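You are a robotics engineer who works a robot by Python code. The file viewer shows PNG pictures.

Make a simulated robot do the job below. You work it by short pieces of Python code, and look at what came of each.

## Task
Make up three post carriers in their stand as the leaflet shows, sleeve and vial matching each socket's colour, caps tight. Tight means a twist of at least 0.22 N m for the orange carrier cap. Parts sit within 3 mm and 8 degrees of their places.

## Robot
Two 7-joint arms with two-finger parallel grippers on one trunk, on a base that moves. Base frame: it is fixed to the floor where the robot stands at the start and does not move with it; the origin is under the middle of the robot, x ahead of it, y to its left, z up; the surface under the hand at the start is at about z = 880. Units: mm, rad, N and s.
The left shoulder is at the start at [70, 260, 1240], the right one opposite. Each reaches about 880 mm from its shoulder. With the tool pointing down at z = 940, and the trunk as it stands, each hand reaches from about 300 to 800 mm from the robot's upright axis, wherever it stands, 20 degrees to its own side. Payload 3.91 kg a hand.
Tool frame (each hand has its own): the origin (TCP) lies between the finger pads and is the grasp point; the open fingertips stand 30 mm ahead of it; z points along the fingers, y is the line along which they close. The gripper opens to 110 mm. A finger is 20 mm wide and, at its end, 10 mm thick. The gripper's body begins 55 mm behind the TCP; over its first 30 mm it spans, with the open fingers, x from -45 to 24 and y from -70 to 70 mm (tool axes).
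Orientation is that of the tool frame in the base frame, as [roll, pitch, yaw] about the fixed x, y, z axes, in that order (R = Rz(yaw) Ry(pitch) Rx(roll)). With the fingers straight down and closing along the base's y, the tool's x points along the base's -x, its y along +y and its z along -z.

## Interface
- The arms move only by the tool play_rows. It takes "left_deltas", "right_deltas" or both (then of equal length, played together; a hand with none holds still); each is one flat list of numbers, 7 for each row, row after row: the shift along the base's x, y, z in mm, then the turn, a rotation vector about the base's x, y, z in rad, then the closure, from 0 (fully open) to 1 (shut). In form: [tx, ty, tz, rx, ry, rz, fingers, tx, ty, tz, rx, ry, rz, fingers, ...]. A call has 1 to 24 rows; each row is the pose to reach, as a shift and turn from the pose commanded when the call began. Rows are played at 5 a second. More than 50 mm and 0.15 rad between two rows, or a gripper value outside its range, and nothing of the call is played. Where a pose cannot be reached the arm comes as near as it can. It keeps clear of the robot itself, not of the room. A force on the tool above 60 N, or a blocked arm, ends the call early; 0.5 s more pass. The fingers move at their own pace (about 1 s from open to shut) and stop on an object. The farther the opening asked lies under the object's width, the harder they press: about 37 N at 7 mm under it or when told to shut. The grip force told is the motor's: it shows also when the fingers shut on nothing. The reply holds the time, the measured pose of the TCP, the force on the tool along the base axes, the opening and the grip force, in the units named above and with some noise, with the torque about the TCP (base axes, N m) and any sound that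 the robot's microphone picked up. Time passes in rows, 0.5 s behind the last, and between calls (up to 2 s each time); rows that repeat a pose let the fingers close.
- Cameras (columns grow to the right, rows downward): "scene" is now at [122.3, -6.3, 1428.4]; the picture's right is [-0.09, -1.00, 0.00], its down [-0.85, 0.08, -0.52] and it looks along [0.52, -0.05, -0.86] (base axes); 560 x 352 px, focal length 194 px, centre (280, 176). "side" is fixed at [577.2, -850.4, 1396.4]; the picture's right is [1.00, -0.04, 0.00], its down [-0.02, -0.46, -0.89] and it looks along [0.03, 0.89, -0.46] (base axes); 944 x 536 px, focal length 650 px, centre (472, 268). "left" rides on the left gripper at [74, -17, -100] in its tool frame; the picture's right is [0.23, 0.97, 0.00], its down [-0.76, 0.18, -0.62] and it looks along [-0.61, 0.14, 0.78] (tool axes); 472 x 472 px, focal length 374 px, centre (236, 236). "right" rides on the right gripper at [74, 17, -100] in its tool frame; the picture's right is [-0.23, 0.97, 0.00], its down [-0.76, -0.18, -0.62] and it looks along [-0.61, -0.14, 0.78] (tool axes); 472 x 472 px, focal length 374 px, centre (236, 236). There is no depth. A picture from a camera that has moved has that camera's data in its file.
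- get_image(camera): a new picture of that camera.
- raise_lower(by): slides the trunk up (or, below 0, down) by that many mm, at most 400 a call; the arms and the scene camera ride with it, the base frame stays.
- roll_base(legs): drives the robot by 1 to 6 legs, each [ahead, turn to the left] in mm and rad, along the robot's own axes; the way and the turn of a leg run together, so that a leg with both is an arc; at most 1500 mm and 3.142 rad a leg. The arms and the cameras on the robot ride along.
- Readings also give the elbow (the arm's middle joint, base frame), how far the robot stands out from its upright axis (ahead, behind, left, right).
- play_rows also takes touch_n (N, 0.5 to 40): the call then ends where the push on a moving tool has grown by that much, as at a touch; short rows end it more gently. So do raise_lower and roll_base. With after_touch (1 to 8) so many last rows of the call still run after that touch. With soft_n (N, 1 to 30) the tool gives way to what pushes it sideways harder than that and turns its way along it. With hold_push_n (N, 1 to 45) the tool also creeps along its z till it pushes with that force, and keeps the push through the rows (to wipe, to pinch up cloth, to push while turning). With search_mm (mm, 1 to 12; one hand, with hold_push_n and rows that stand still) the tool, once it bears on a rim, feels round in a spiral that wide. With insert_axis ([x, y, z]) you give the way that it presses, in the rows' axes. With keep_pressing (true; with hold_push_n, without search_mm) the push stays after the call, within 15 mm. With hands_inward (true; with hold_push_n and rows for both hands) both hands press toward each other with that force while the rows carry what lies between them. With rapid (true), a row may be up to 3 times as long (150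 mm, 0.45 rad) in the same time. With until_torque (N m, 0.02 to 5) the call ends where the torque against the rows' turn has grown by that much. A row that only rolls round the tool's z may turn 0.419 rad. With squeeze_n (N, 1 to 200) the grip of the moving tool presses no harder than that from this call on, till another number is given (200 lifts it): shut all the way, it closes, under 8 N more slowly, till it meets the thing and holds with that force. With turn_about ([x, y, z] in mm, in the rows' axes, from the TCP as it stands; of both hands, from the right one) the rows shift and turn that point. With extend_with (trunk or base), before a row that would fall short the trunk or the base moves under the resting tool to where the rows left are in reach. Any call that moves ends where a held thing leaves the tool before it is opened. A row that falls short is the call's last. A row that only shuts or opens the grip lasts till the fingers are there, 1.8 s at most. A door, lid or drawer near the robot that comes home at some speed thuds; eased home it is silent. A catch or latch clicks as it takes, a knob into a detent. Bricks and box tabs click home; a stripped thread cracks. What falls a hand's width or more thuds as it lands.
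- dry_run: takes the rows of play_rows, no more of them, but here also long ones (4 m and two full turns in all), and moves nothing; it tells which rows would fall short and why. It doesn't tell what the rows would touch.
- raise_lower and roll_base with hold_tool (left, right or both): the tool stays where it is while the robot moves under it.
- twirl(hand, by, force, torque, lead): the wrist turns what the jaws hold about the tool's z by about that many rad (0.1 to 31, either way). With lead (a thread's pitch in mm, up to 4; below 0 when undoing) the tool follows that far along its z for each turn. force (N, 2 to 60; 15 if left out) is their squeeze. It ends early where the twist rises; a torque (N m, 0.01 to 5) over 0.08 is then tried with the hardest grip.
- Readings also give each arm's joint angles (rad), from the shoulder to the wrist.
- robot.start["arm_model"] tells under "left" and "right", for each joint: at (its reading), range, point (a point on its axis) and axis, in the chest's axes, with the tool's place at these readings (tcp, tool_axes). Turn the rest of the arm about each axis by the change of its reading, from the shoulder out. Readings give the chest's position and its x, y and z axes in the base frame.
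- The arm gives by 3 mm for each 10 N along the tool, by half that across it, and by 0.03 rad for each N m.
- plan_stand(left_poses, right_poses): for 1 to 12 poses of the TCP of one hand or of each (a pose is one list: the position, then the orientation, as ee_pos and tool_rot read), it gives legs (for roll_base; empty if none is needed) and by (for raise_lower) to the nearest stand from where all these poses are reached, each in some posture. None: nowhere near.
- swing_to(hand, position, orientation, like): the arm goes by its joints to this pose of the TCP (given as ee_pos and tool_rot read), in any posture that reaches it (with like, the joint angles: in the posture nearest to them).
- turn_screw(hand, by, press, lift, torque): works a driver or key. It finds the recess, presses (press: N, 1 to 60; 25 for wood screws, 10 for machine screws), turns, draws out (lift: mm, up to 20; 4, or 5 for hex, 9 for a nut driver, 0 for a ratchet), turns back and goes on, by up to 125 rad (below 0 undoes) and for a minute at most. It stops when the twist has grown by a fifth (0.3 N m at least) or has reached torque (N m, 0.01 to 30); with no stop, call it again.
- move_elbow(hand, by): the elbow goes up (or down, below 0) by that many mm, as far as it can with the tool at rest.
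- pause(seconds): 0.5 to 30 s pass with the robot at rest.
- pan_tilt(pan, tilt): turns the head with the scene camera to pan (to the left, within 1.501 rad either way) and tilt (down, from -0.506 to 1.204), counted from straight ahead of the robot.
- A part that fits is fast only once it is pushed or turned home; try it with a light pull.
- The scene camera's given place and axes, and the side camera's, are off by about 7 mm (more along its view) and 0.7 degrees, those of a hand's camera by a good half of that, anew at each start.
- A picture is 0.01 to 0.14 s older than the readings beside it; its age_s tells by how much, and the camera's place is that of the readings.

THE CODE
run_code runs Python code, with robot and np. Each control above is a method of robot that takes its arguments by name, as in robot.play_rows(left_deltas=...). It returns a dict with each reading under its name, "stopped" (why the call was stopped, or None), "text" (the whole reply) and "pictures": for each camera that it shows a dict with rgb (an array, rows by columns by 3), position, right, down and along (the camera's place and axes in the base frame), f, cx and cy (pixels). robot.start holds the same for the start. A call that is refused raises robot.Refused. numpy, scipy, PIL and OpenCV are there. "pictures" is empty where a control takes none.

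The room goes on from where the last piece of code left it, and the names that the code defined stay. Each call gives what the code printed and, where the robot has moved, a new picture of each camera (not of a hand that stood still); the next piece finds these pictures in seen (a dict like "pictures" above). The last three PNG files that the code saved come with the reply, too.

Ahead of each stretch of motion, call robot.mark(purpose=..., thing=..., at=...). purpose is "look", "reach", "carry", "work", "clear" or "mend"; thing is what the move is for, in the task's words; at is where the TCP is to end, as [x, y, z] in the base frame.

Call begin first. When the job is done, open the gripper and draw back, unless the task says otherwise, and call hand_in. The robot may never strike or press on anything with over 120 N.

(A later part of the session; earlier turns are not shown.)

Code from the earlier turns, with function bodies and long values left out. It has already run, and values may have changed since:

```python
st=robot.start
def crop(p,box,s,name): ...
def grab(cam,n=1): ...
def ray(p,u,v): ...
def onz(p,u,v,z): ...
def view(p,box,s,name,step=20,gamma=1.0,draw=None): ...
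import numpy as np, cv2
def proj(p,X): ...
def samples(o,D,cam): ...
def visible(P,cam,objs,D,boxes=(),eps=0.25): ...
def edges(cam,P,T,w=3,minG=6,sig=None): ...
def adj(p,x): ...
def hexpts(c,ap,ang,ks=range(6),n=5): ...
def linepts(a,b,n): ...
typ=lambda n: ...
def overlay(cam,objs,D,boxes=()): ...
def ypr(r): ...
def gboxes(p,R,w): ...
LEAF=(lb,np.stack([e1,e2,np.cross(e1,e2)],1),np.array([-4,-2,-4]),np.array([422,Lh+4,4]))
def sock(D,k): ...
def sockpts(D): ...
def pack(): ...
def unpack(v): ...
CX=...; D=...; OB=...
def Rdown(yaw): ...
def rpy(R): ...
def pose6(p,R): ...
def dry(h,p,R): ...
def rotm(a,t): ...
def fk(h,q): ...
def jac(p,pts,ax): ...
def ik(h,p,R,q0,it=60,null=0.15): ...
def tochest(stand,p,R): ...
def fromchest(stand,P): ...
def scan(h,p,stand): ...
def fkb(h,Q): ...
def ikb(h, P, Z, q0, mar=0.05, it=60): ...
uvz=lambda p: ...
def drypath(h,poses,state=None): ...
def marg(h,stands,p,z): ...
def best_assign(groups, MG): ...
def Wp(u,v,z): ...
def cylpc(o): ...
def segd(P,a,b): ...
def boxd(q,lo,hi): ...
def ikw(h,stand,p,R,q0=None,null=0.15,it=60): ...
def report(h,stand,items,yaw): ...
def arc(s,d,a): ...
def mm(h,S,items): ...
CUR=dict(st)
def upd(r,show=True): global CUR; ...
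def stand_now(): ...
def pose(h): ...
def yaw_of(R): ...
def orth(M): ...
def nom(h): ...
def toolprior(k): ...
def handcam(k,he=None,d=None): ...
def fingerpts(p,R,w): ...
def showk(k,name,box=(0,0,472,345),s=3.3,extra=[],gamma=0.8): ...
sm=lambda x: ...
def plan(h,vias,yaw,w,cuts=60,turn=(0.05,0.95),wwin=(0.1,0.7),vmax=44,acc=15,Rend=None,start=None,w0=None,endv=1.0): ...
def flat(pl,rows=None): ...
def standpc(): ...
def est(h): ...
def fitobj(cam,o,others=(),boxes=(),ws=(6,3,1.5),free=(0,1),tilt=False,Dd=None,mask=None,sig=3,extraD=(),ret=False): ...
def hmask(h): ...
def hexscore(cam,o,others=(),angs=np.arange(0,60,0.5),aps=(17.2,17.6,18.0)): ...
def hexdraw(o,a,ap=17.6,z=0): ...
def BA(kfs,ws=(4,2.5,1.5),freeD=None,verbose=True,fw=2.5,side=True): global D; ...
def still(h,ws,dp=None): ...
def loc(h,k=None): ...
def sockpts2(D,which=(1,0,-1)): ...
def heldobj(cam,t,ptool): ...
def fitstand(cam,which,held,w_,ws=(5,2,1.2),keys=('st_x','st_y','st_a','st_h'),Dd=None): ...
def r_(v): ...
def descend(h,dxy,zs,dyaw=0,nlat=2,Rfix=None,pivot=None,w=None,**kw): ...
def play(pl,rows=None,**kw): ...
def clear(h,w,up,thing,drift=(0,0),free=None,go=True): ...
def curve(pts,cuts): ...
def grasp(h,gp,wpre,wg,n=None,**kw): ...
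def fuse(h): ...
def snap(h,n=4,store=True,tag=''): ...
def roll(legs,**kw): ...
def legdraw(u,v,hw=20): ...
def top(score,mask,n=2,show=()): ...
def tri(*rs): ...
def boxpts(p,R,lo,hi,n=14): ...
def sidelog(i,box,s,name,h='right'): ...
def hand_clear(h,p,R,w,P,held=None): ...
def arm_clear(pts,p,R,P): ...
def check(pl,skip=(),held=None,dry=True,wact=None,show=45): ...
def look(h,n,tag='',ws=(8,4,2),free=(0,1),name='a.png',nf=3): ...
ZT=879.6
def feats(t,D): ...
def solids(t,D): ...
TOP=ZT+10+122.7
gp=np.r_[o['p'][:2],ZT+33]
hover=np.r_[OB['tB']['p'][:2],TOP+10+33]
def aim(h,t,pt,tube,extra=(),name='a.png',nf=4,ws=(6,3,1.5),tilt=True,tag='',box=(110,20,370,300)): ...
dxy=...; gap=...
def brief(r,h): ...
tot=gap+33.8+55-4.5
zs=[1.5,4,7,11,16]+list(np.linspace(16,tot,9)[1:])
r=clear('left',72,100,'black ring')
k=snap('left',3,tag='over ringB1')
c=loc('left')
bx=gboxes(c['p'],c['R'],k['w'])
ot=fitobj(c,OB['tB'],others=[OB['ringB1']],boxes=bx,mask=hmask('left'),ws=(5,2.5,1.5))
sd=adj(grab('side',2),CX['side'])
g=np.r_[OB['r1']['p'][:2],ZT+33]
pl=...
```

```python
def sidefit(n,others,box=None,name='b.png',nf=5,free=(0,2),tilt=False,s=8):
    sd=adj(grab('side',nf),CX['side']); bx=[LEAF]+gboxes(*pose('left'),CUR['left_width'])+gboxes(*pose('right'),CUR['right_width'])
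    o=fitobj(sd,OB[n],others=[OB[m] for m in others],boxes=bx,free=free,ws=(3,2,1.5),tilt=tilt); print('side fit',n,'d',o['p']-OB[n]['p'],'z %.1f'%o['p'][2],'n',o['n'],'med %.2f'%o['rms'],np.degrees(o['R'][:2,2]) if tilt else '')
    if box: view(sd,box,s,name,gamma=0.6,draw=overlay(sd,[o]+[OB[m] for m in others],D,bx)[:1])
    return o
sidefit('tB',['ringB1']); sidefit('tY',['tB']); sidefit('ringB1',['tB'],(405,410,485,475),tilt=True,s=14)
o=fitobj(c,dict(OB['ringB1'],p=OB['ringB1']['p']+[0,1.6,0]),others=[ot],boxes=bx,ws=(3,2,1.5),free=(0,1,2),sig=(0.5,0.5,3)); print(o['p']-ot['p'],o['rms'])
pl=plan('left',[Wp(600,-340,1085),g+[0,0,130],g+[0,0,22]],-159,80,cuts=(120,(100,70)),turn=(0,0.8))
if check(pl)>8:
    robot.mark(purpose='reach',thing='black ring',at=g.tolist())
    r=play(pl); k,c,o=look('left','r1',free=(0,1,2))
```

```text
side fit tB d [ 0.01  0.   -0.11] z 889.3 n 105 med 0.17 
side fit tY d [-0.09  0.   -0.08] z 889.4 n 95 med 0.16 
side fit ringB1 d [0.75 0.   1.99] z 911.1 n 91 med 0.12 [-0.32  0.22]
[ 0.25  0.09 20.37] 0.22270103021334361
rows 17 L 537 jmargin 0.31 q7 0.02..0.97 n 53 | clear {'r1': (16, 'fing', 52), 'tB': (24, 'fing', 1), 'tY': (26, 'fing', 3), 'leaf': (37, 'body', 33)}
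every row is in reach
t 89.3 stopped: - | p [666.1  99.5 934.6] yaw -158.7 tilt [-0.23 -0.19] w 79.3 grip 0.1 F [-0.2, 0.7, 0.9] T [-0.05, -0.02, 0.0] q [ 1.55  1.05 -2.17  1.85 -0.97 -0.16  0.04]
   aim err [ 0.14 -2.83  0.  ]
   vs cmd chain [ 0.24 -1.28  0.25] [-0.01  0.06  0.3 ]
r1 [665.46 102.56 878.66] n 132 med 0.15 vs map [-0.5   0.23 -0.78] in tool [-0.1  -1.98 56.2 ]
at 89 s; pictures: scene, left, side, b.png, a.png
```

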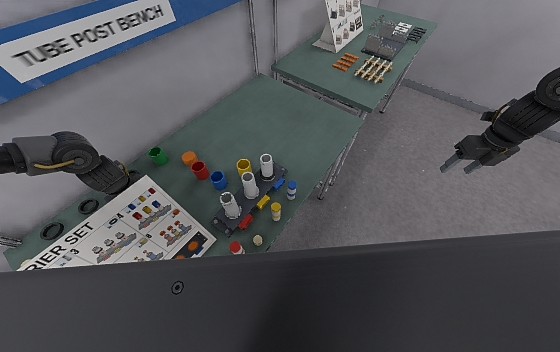

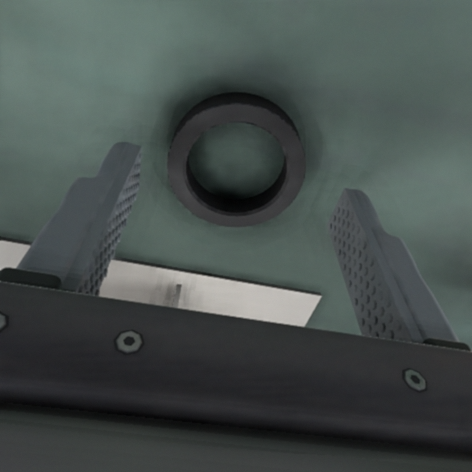

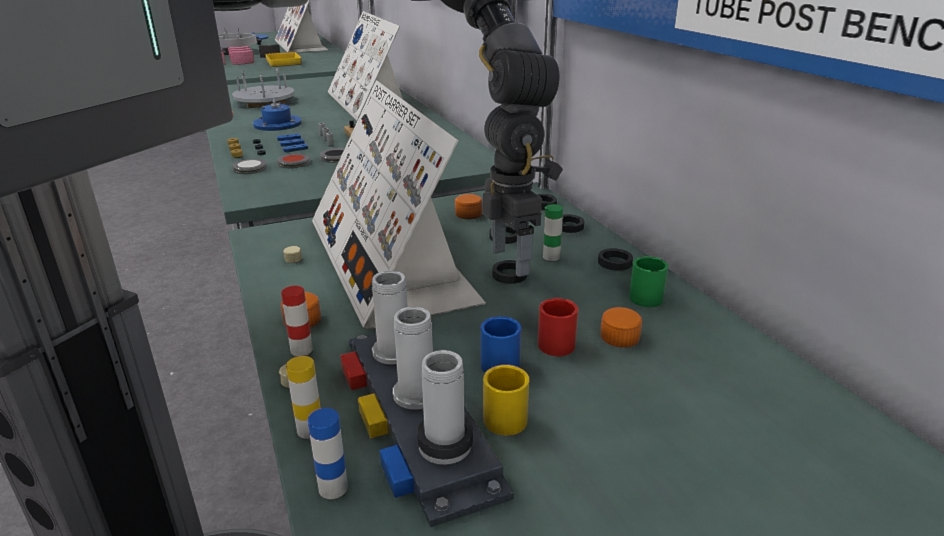

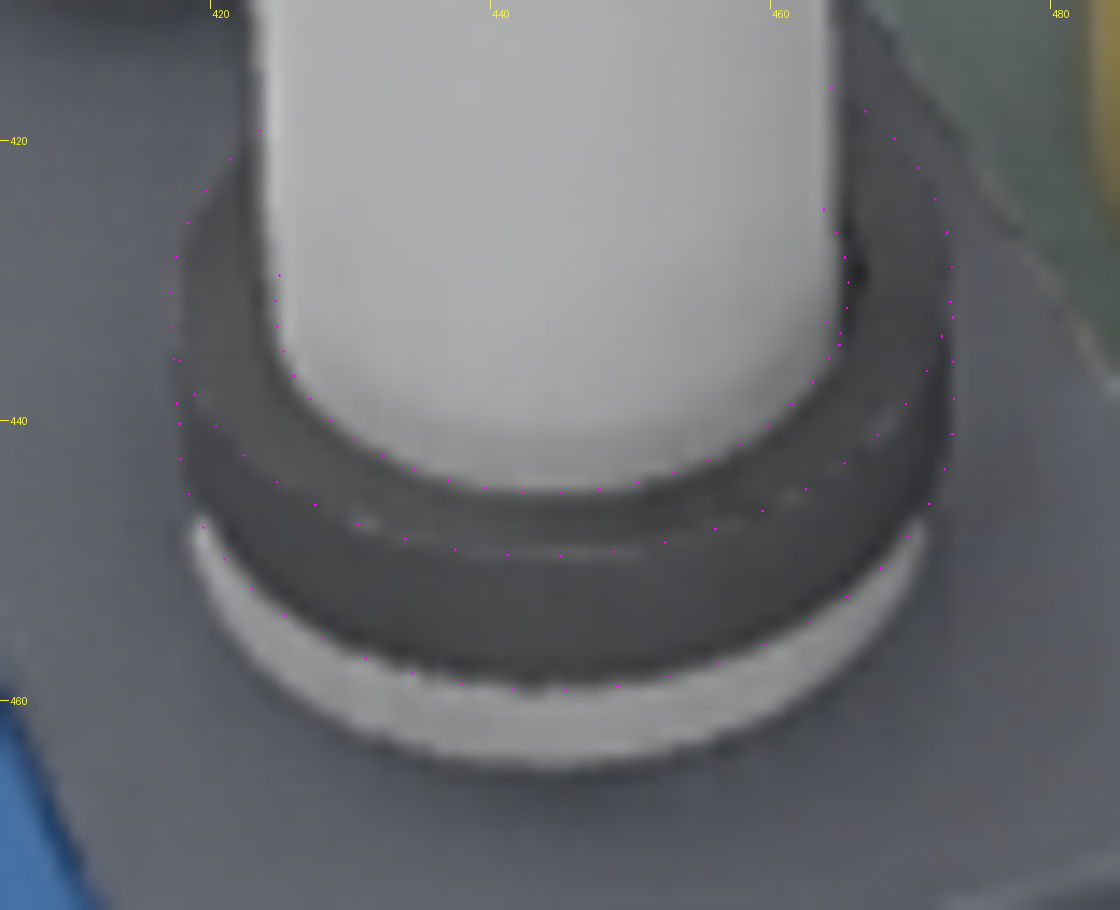

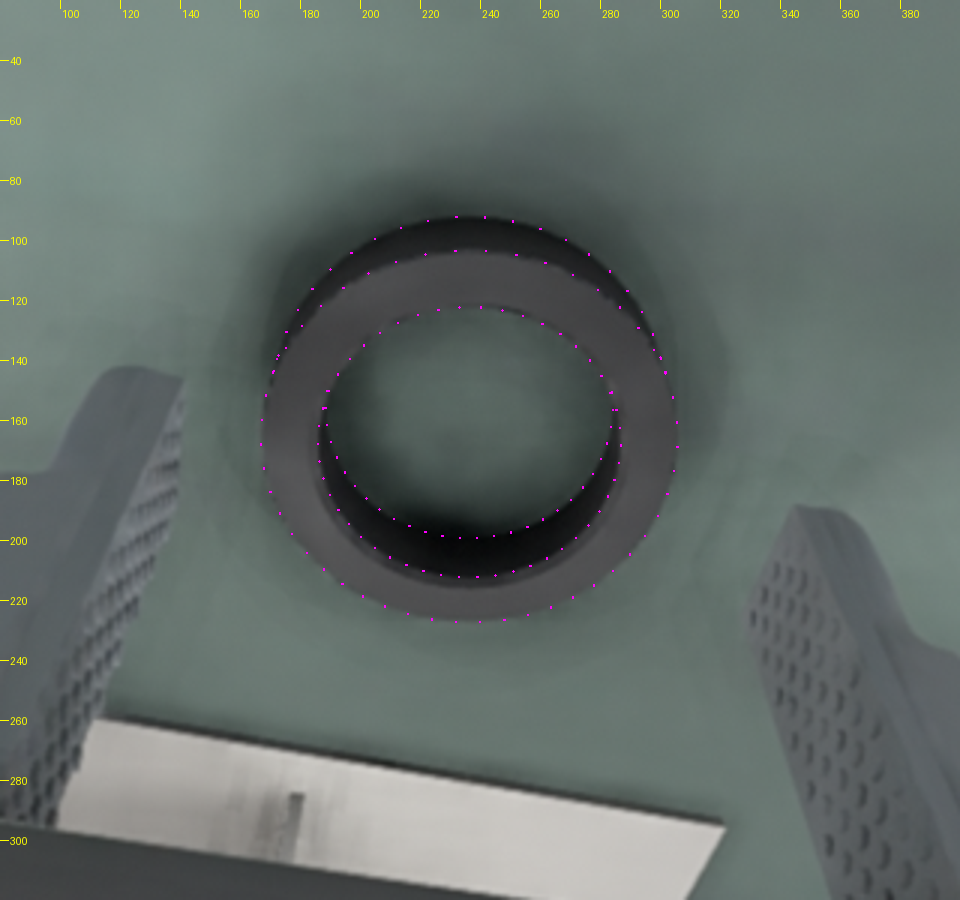

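```python
OB['ringB1']['p'][2]=OB['tB']['p'][2]+21; OB['ringB1']['dz']=31
LASTAIM={}
def corr(h,dxy,pl,g=0.5):
    e=(est(h)[0]-pl['rows'][-1][0])[:2]; d=np.array(dxy)+g*e
    print('transient',e,'-> correction',d); return d
gp=np.r_[o['p'][:2],ZT+32.5]
hover=np.r_[OB['tR']['p'][:2],TOP+10+33.5]
vias=lambda p:[p+[0,0,90],Wp(615,-330,1085),hover+[0,0,50],hover]; cuts=((60,70),(90,90),(70,28))
pl=plan('left',vias(gp),-159,53,cuts=cuts,w0=53,start=(gp,Rdown(np.radians(-159))))
if check(pl,skip=('r1',),held=(30,20,34),wact=59,dry=False)>6:
    r=grasp('left',gp,70,53); k,c=fuse('left')
    pl=plan('left',vias(c['p']),-159,53,cuts=cuts,w0=53)
    if check(pl,skip=('r1',),held=(30,20,34),wact=59)>6 and 55<r['left_width']<61:
        robot.mark(purpose='carry',thing='black ring',at=[*hover[:2],962])
        r=play(pl); OB.pop('r1')
        dxy,gap,ho,ot=aim('left','ring',[0,0,33.5],'tR'); d_=corr('left',dxy,pl)
```

```text
rows 18 L 499 jmargin 0.20 q7 0.00..1.22 n 49 | clear {'tR': (10, 'held', 48), 'vG': (24, 'cam', 0), 'tY': (38, 'fing', 48), 'leaf': (39, 'body', 27)}
t 91.4 stopped: - | p [664.2 101.1 912.3] yaw -158.9 tilt [ 0.37 -0.01] w 58.2 grip 21.8 F [0.3, -0.1, 0.3] T [-0.01, -0.01, 0.01] q [ 1.47  1.04 -2.15  1.82 -0.93 -0.2   0.  ]
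   aim err [-1.26 -1.46  0.2 ]
   vs cmd chain [-0.52 -1.29  0.71] [ 0.03 -0.32  0.13]
rows 18 L 499 jmargin 0.20 q7 0.00..1.22 n 49 | clear {'tR': (10, 'held', 48), 'vG': (24, 'cam', 0), 'tY': (38, 'fing', 48), 'leaf': (39, 'body', 27)}
every row is in reach
t 95.4 stopped: - | p [ 491.2 -144.6 1056.6] yaw -158.8 tilt [-0.23 -0.19] w 58.2 grip 22.0 F [-1.0, -0.6, 0.0] T [-0.03, -0.01, 0.01] q [ 1.76  0.31 -1.99  2.29 -1.18 -0.09  1.2 ]
   aim err [-1.89  1.59  0.8 ]
   vs cmd chain [-2.08  1.37  1.01] [-0.16  0.    0.3 ]
held in tool [ 0.85  0.21 33.47] axis [ 0.62 -0.01] n 123 med 0.17 | tube vs map [-0.06  1.04  0.62] n 135 med 0.26
dxy [ 0.97 -1.15] gap 10.5
transient [-1.72  2.17] -> correction [ 0.11 -0.06]
at 95 s; pictures: scene, left, side, a.png
```

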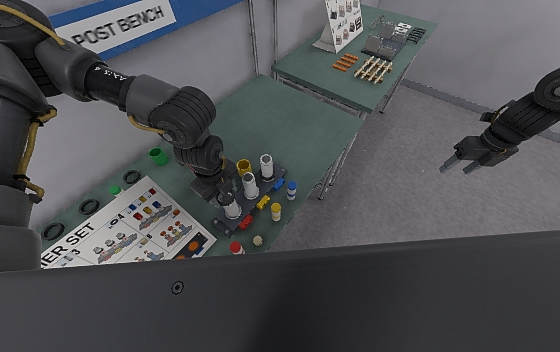

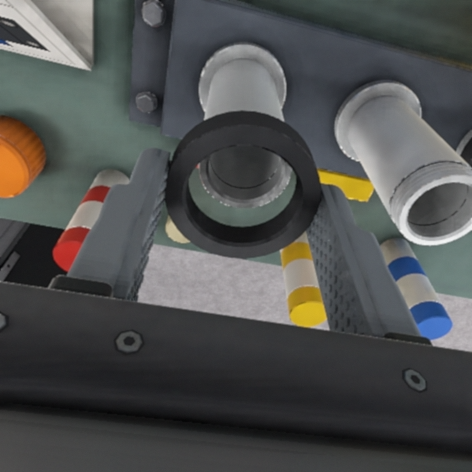

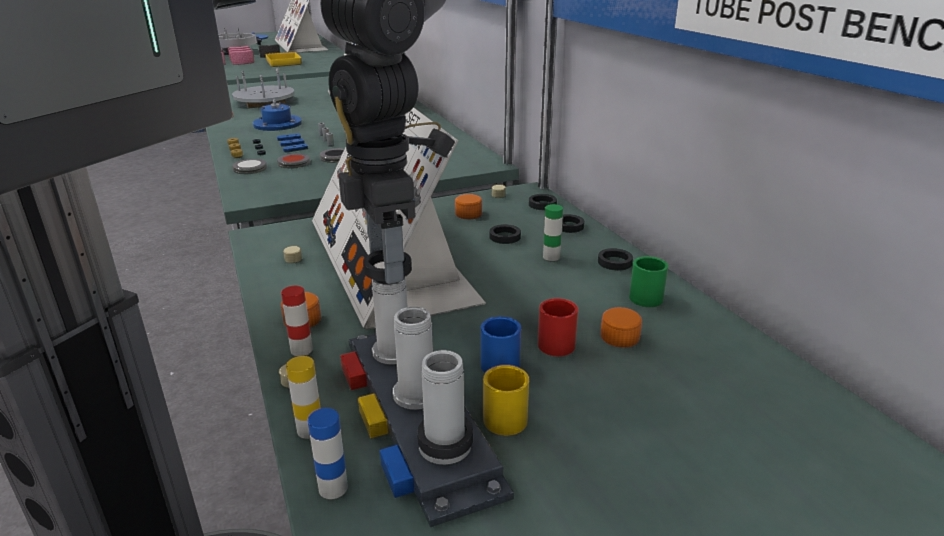

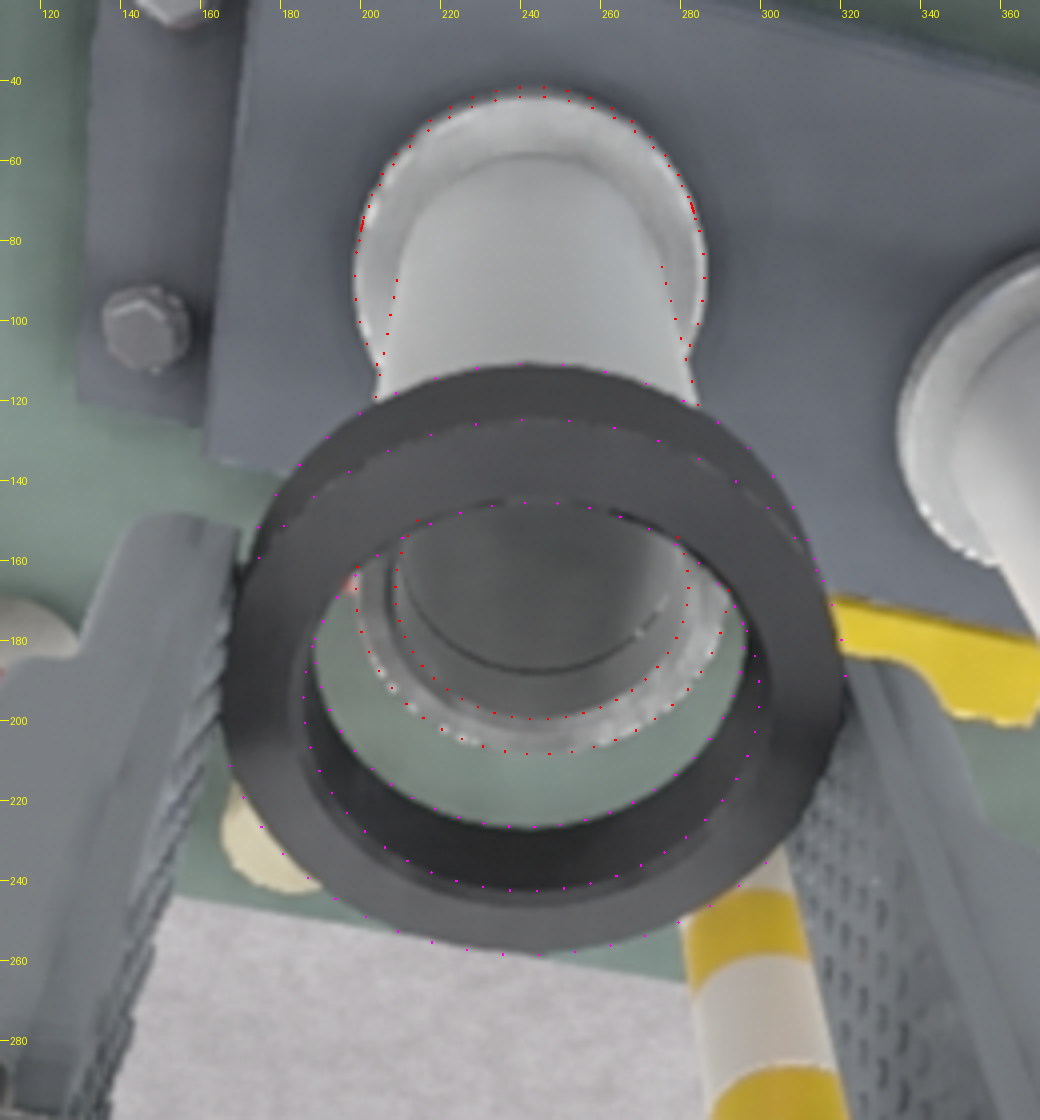

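```python
def corr(h,dxy,pl,ot,tube,g=0.45):
    e=(est(h)[0]-pl['rows'][-1][0]-(ot['p']-OB[tube]['p']))[:2]; d=np.array(dxy)+g*e
    print('transient',e,'-> correction',d); return d
def ring1(tube,name,d_,gap,zin):
    tot=gap+zin+55-4.5; z0=[gap*0.2,gap*0.5,gap-1,gap+3,gap+8]
    r=descend('left',d_,z0+list(np.linspace(z0[-1],tot,9)[1:]),touch_n=6)
    if r['stopped']: return False
    fuse('left'); clear('left',72,100,'black ring')
    OB[name]=dict(t='ring',p=OB[tube]['p']+[0,0,21],dz=31)
    k=snap('left',3,tag='over '+name); c=loc('left'); bx=gboxes(c['p'],c['R'],k['w'])
    ot=fitobj(c,OB[tube],others=[OB[name]],boxes=bx,mask=hmask('left'),ws=(5,2.5,1.5)); print('tube',ot['p']-OB[tube]['p'],ot['rms'])
    o=fitobj(c,dict(OB[name],p=ot['p']+[0,0,21]),others=[ot],boxes=bx,ws=(4,2,1.5),free=(0,1,2),sig=(0.5,0.5,3)); print('ring rel',o['p']-ot['p'],o['rms'])
    view(c,(110,0,370,260),3,'a.png',gamma=0.7,draw=overlay(c,[ot,o],D,bx)); return True
d_=corr('left',dxy,pl,ot,'tR')
if ring1('tR','ringR1',d_,gap,33.5):
    g=np.r_[OB['r2']['p'][:2],ZT+32.5]
    pl=plan('left',[Wp(690,-345,1080),g+[0,0,140],g+[0,0,22]],-159,80,cuts=((150,150),(110,80)),turn=(0,0.8)); check(pl)
```

```text
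transient [-1.66  1.14] -> correction [ 0.22 -0.64]
t 99.8 stopped: - | p [ 495.  -146.8  960.7] yaw -158.8 tilt [-0.23 -0.19] w 58.2 grip 21.5 F [-0.9, 0.0, 0.3] T [0.0, 0.06, -0.05] q [ 1.55  0.3  -2.1   2.11 -1.11 -0.28  1.03]
   aim err [ 3.4  -2.14 -1.51]
   vs cmd chain [ 1.49 -0.19 -0.42] [-0.16  0.    0.3 ]
t 102.0 stopped: - | p [ 492.9 -146.4 1059.9] yaw -158.8 tilt [-0.23 -0.19] w 72.0 grip 0.0 F [-0.2, 0.4, 0.7] T [0.02, -0.03, 0.0] q [ 1.78  0.31 -1.99  2.29 -1.17 -0.07  1.2 ]
   aim err [-2.51 -0.93 -1.85]
   vs cmd chain [-0.61  0.21 -1.22] [-0.16  0.    0.3 ]
tube [0.46 0.74 0.  ] 0.33297873956207846
ring rel [-0.27 -0.52 21.13] 0.2677054284543615
rows 21 L 654 jmargin 0.16 q7 -0.41..1.20 n 65 | clear {'r2': (16, 'fing', 64), 'tR': (25, 'fing', 1), 'tY': (34, 'fing', 1), 'vG': (37, 'body', 64), 'leaf': (45, 'body', 9)}
every row is in reach
at 102 s; pictures: scene, left, side, a.png
```

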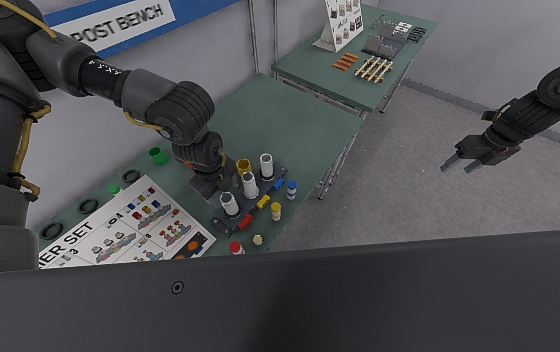

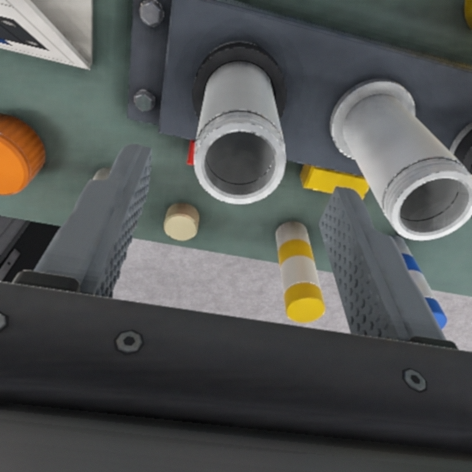

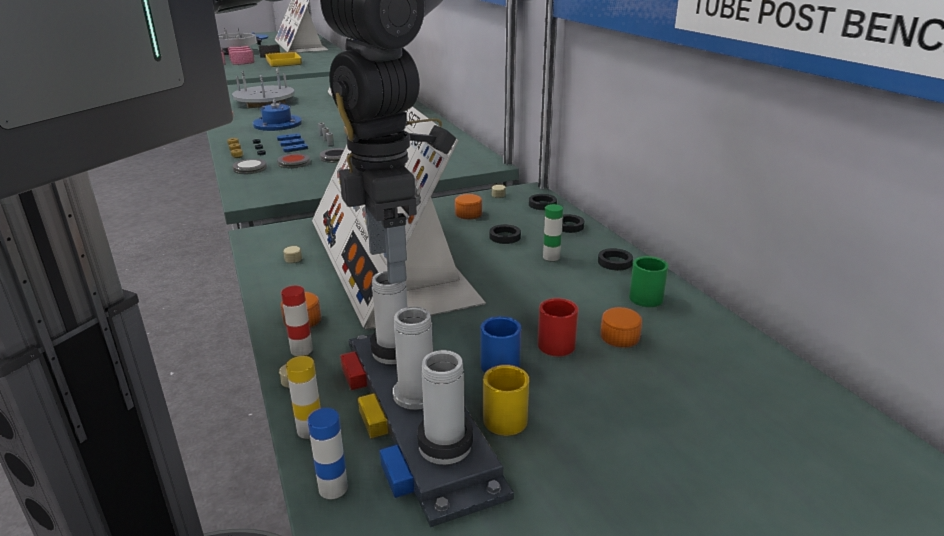

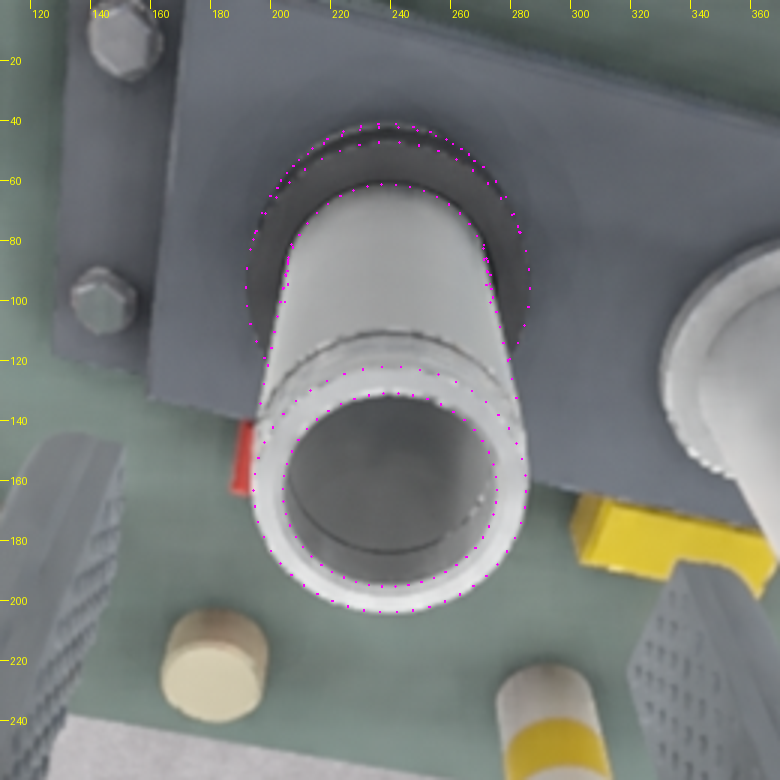

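```python
robot.mark(purpose='reach',thing='black ring',at=g.tolist())
r=play(pl); k,c,o=look('left','r2',free=(0,1,2))
```

```text
t 106.7 stopped: - | p [667.1 253.4 934.9] yaw -159.1 tilt [0.24 0.19] w 79.9 grip 0.1 F [0.0, -0.2, 0.6] T [0.02, 0.0, -0.01] q [ 1.55  1.39 -2.17  1.74 -0.96 -0.11 -0.4 ]
   aim err [-2.89  0.22  0.8 ]
   vs cmd chain [-2.72  0.95  0.32] [ 0.04 -0.15  0.1 ]
r2 [668.31 254.98 878.34] n 131 med 0.12 vs map [-1.68  1.8  -1.1 ] in tool [ 0.64 -0.19 56.59]
at 107 s; pictures: scene, left, side, a.png
```

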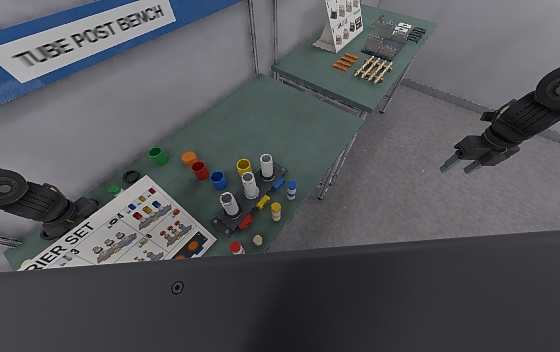

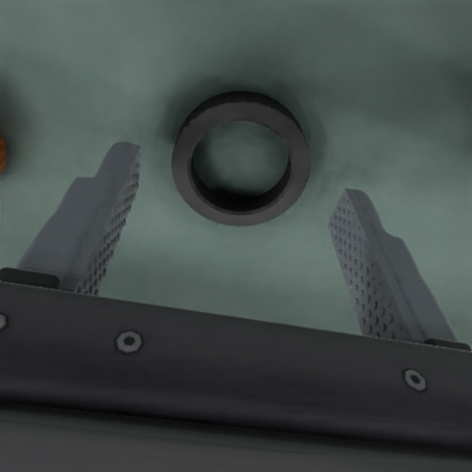

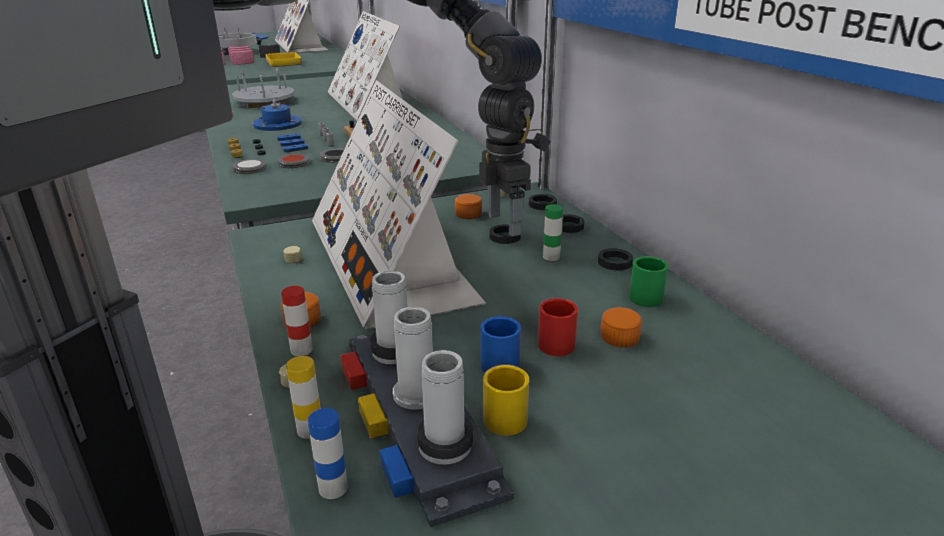

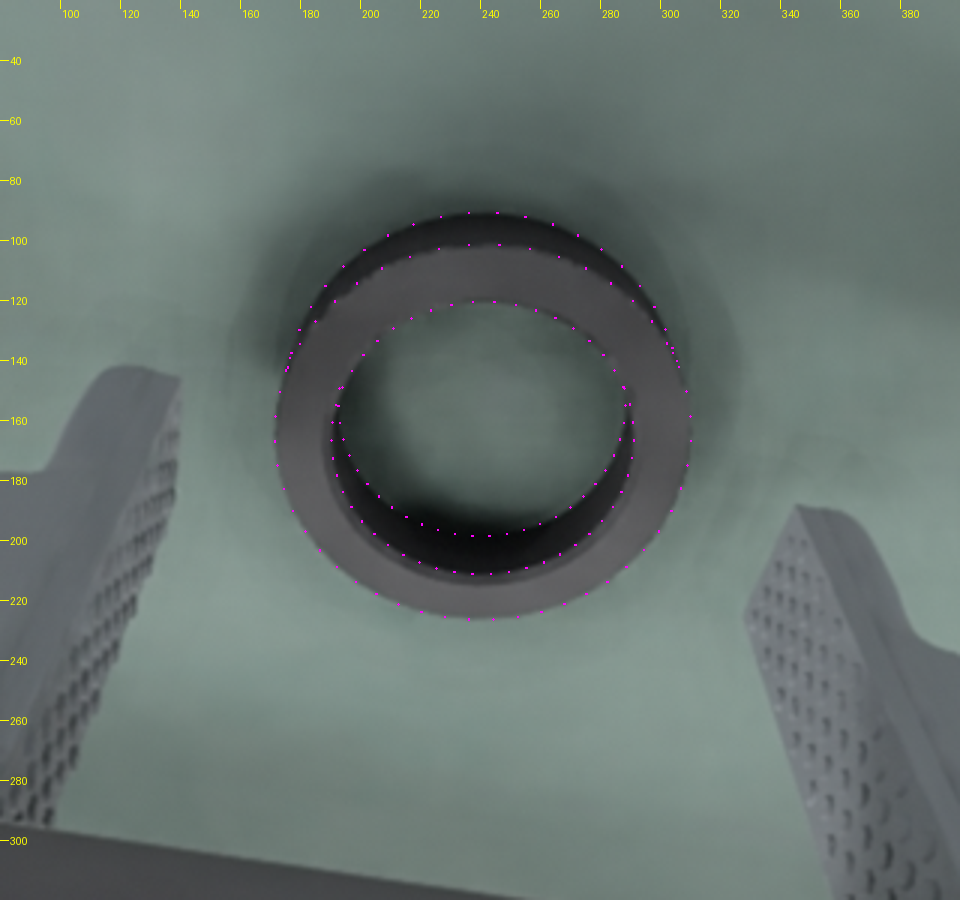

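```python
gp=np.r_[o['p'][:2],ZT+32.3]
hover=np.r_[OB['tY']['p'][:2],TOP+10+33.5]
vias=lambda p:[p+[0,0,135],Wp(640,-310,1085),hover+[0,0,50],hover]; cuts=((65,70),(120,120),(70,28))
pl=plan('left',vias(gp),-159,53,cuts=cuts,w0=53,start=(gp,Rdown(np.radians(-159))))
if check(pl,skip=('r2',),held=(30,20,34),wact=59,dry=False)>6:
    r=grasp('left',gp,70,53); k,c=fuse('left')
    pl=plan('left',vias(c['p']),-159,53,cuts=cuts,w0=53)
    if check(pl,skip=('r2',),held=(30,20,34),wact=59)>6 and 55<r['left_width']<61:
        robot.mark(purpose='carry',thing='black ring',at=[*hover[:2],962])
        r=play(pl); OB.pop('r2')
        dxy,gap,ho,ot=aim('left','ring',[0,0,33.5],'tY'); d_=corr('left',dxy,pl,ot,'tY')
```

```text
rows 21 L 703 jmargin 0.09 q7 -0.41..1.05 n 70 | clear {'tY': (10, 'held', 69), 'vG': (36, 'body', 0), 'tB': (38, 'fing', 69), 'tR': (38, 'fing', 69)}
t 108.4 stopped: - | p [669.9 253.1 912.4] yaw -159.1 tilt [0.24 0.19] w 56.8 grip 22.1 F [0.1, -0.2, -0.3] T [0.02, -0.02, 0.0] q [ 1.48  1.35 -2.18  1.7  -0.88 -0.1  -0.4 ]
   aim err [ 1.59 -1.88  0.5 ]
   vs cmd chain [-0.65  0.07  0.84] [ 0.16 -0.3   0.1 ]
rows 21 L 702 jmargin 0.09 q7 -0.42..1.05 n 70 | clear {'tY': (10, 'held', 69), 'vG': (34, 'body', 0), 'tB': (38, 'fing', 69), 'tR': (38, 'fing', 69)}
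every row is in reach
t 113.1 stopped: - | p [ 525.  -237.4 1056.2] yaw -159.1 tilt [ 0.04 -0.27] w 56.8 grip 21.4 F [0.1, 0.0, 0.2] T [-0.01, 0.01, 0.01] q [ 1.74  0.17 -1.94  1.92 -1.2   0.04  1.01]
   aim err [-1.34 -2.06  0.4 ]
   vs cmd chain [-1.62 -0.77  1.19] [-0.12 -0.27 -0.03]
held in tool [-0.33  0.26 34.18] axis [0.26 0.35] n 125 med 0.14 | tube vs map [-0.42  0.71  0.25] n 128 med 0.17
dxy [1.14 3.21] gap 9.1
transient [-0.97 -2.7 ] -> correction [0.71 1.99]
at 113 s; pictures: scene, left, side, a.png
```

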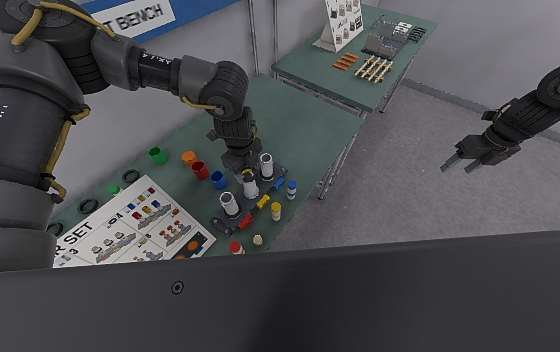

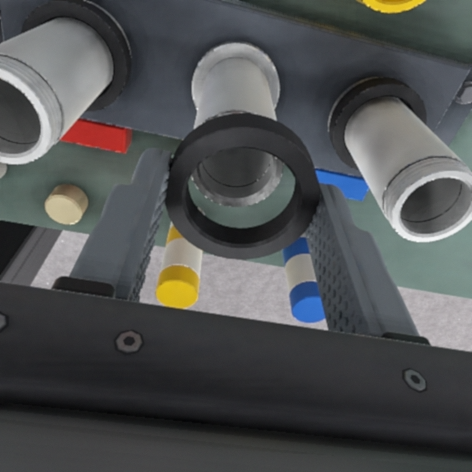

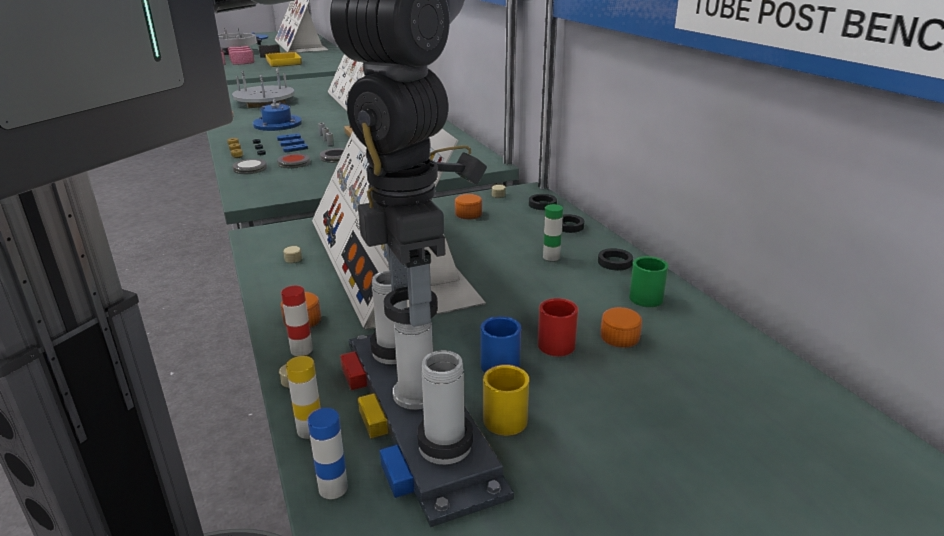

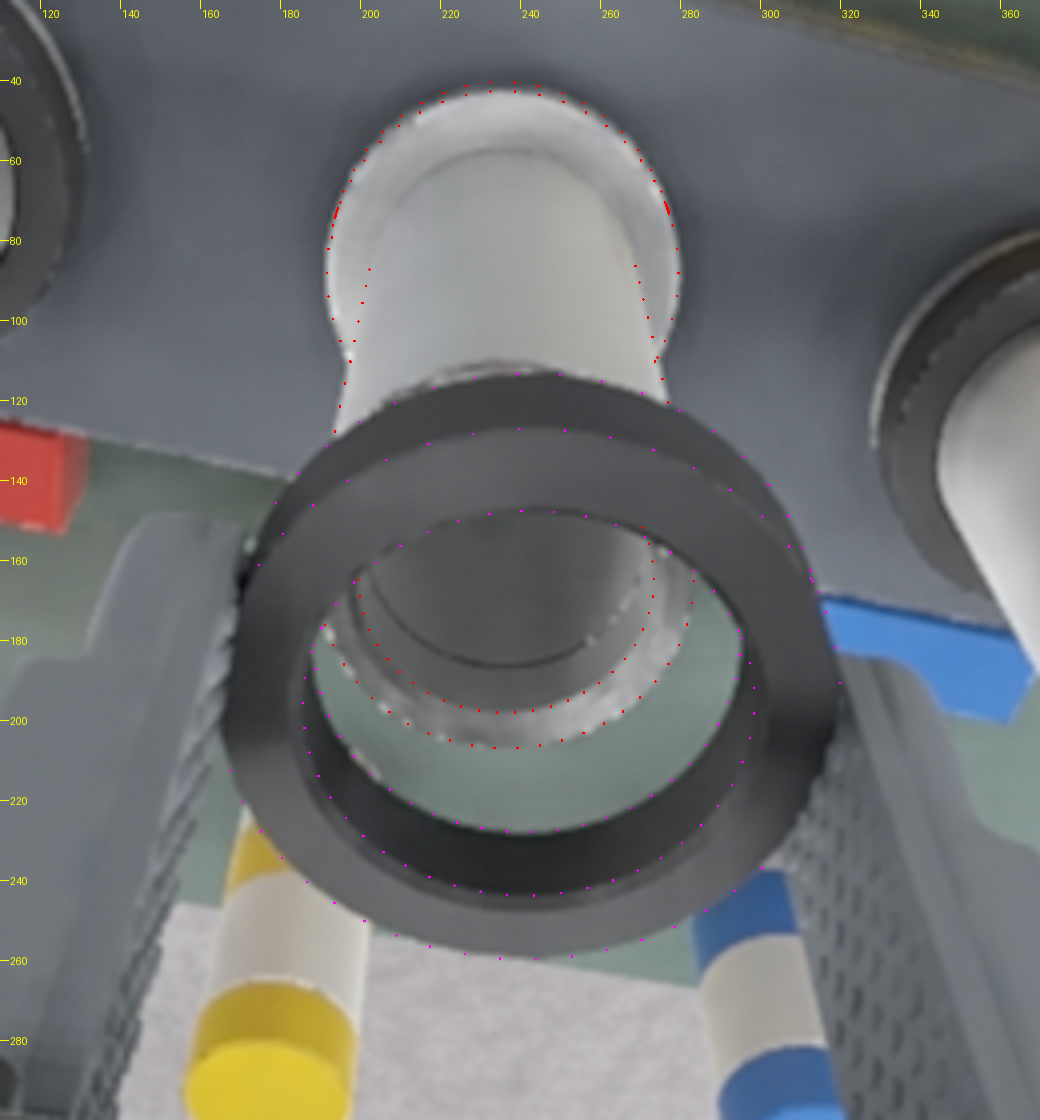

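```python
if ring1('tY','ringY1',d_,gap,34.2):
    g=np.r_[OB['slY']['p'][:2],ZT+68]
    pl=plan('left',[g+[0,0,125],g+[0,0,32]],-159,74,cuts=((70,50),),turn=(0,0.8))
    if check(pl)>8:
        robot.mark(purpose='reach',thing='yellow sleeve',at=g.tolist())
        r=play(pl); k,c,o=look('left','slY',free=(0,1,2),name='b.png')
```

```text
t 117.7 stopped: - | p [ 528.4 -235.1  961.8] yaw -159.1 tilt [ 0.11 -0.12] w 56.9 grip 21.6 F [-1.0, -0.8, 0.0] T [0.01, 0.01, 0.02] q [ 1.55  0.15 -2.03  1.79 -1.12 -0.12  0.89]
   aim err [ 2.74  0.24 -0.05]
   vs cmd chain [ 1.08 -0.46  0.59] [ 0.03 -0.33 -0.03]
t 119.8 stopped: - | p [ 528.2 -236.5 1062.1] yaw -159.1 tilt [ 0.15 -0.23] w 71.6 grip 0.1 F [-0.3, 0.0, -0.6] T [0.01, 0.01, 0.01] q [ 1.73  0.18 -1.92  1.92 -1.22  0.03  1.  ]
   aim err [-0.11 -2.46  0.45]
   vs cmd chain [ 0.88 -1.86  0.89] [-0.08 -0.37 -0.03]
tube [2.14 1.08 0.  ] 0.3059488738609371
ring rel [-0.14  0.11 21.25] 0.17125141681902575
rows 10 L 173 jmargin 0.37 q7 0.61..1.00 n 17 | clear {'slY': (15, 'fing', 16), 'tY': (24, 'fing', 2), 'tB': (29, 'fing', 3), 'tR': (36, 'fing', 0), 'slB': (37, 'fing', 16)}
every row is in reach
t 122.1 stopped: - | p [ 629.4 -259.5  978.8] yaw -159.3 tilt [-0.2   0.21] w 73.8 grip 0.0 F [0.4, -0.5, 0.8] T [0.01, -0.03, -0.02] q [ 1.6   0.15 -2.07  1.42 -1.09  0.1   0.57]
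   aim err [-0.98 -1.03 -0.8 ]
   vs cmd chain [ 0.32 -0.9   0.14] [ 0.16 -0.15 -0.29]
slY [ 630.4  -257.87  879.97] n 137 med 0.16 vs map [0.02 0.6  0.53] in tool [ 1.6  -0.61 98.57]
at 122 s; pictures: scene, left, side, a.png, b.png
```

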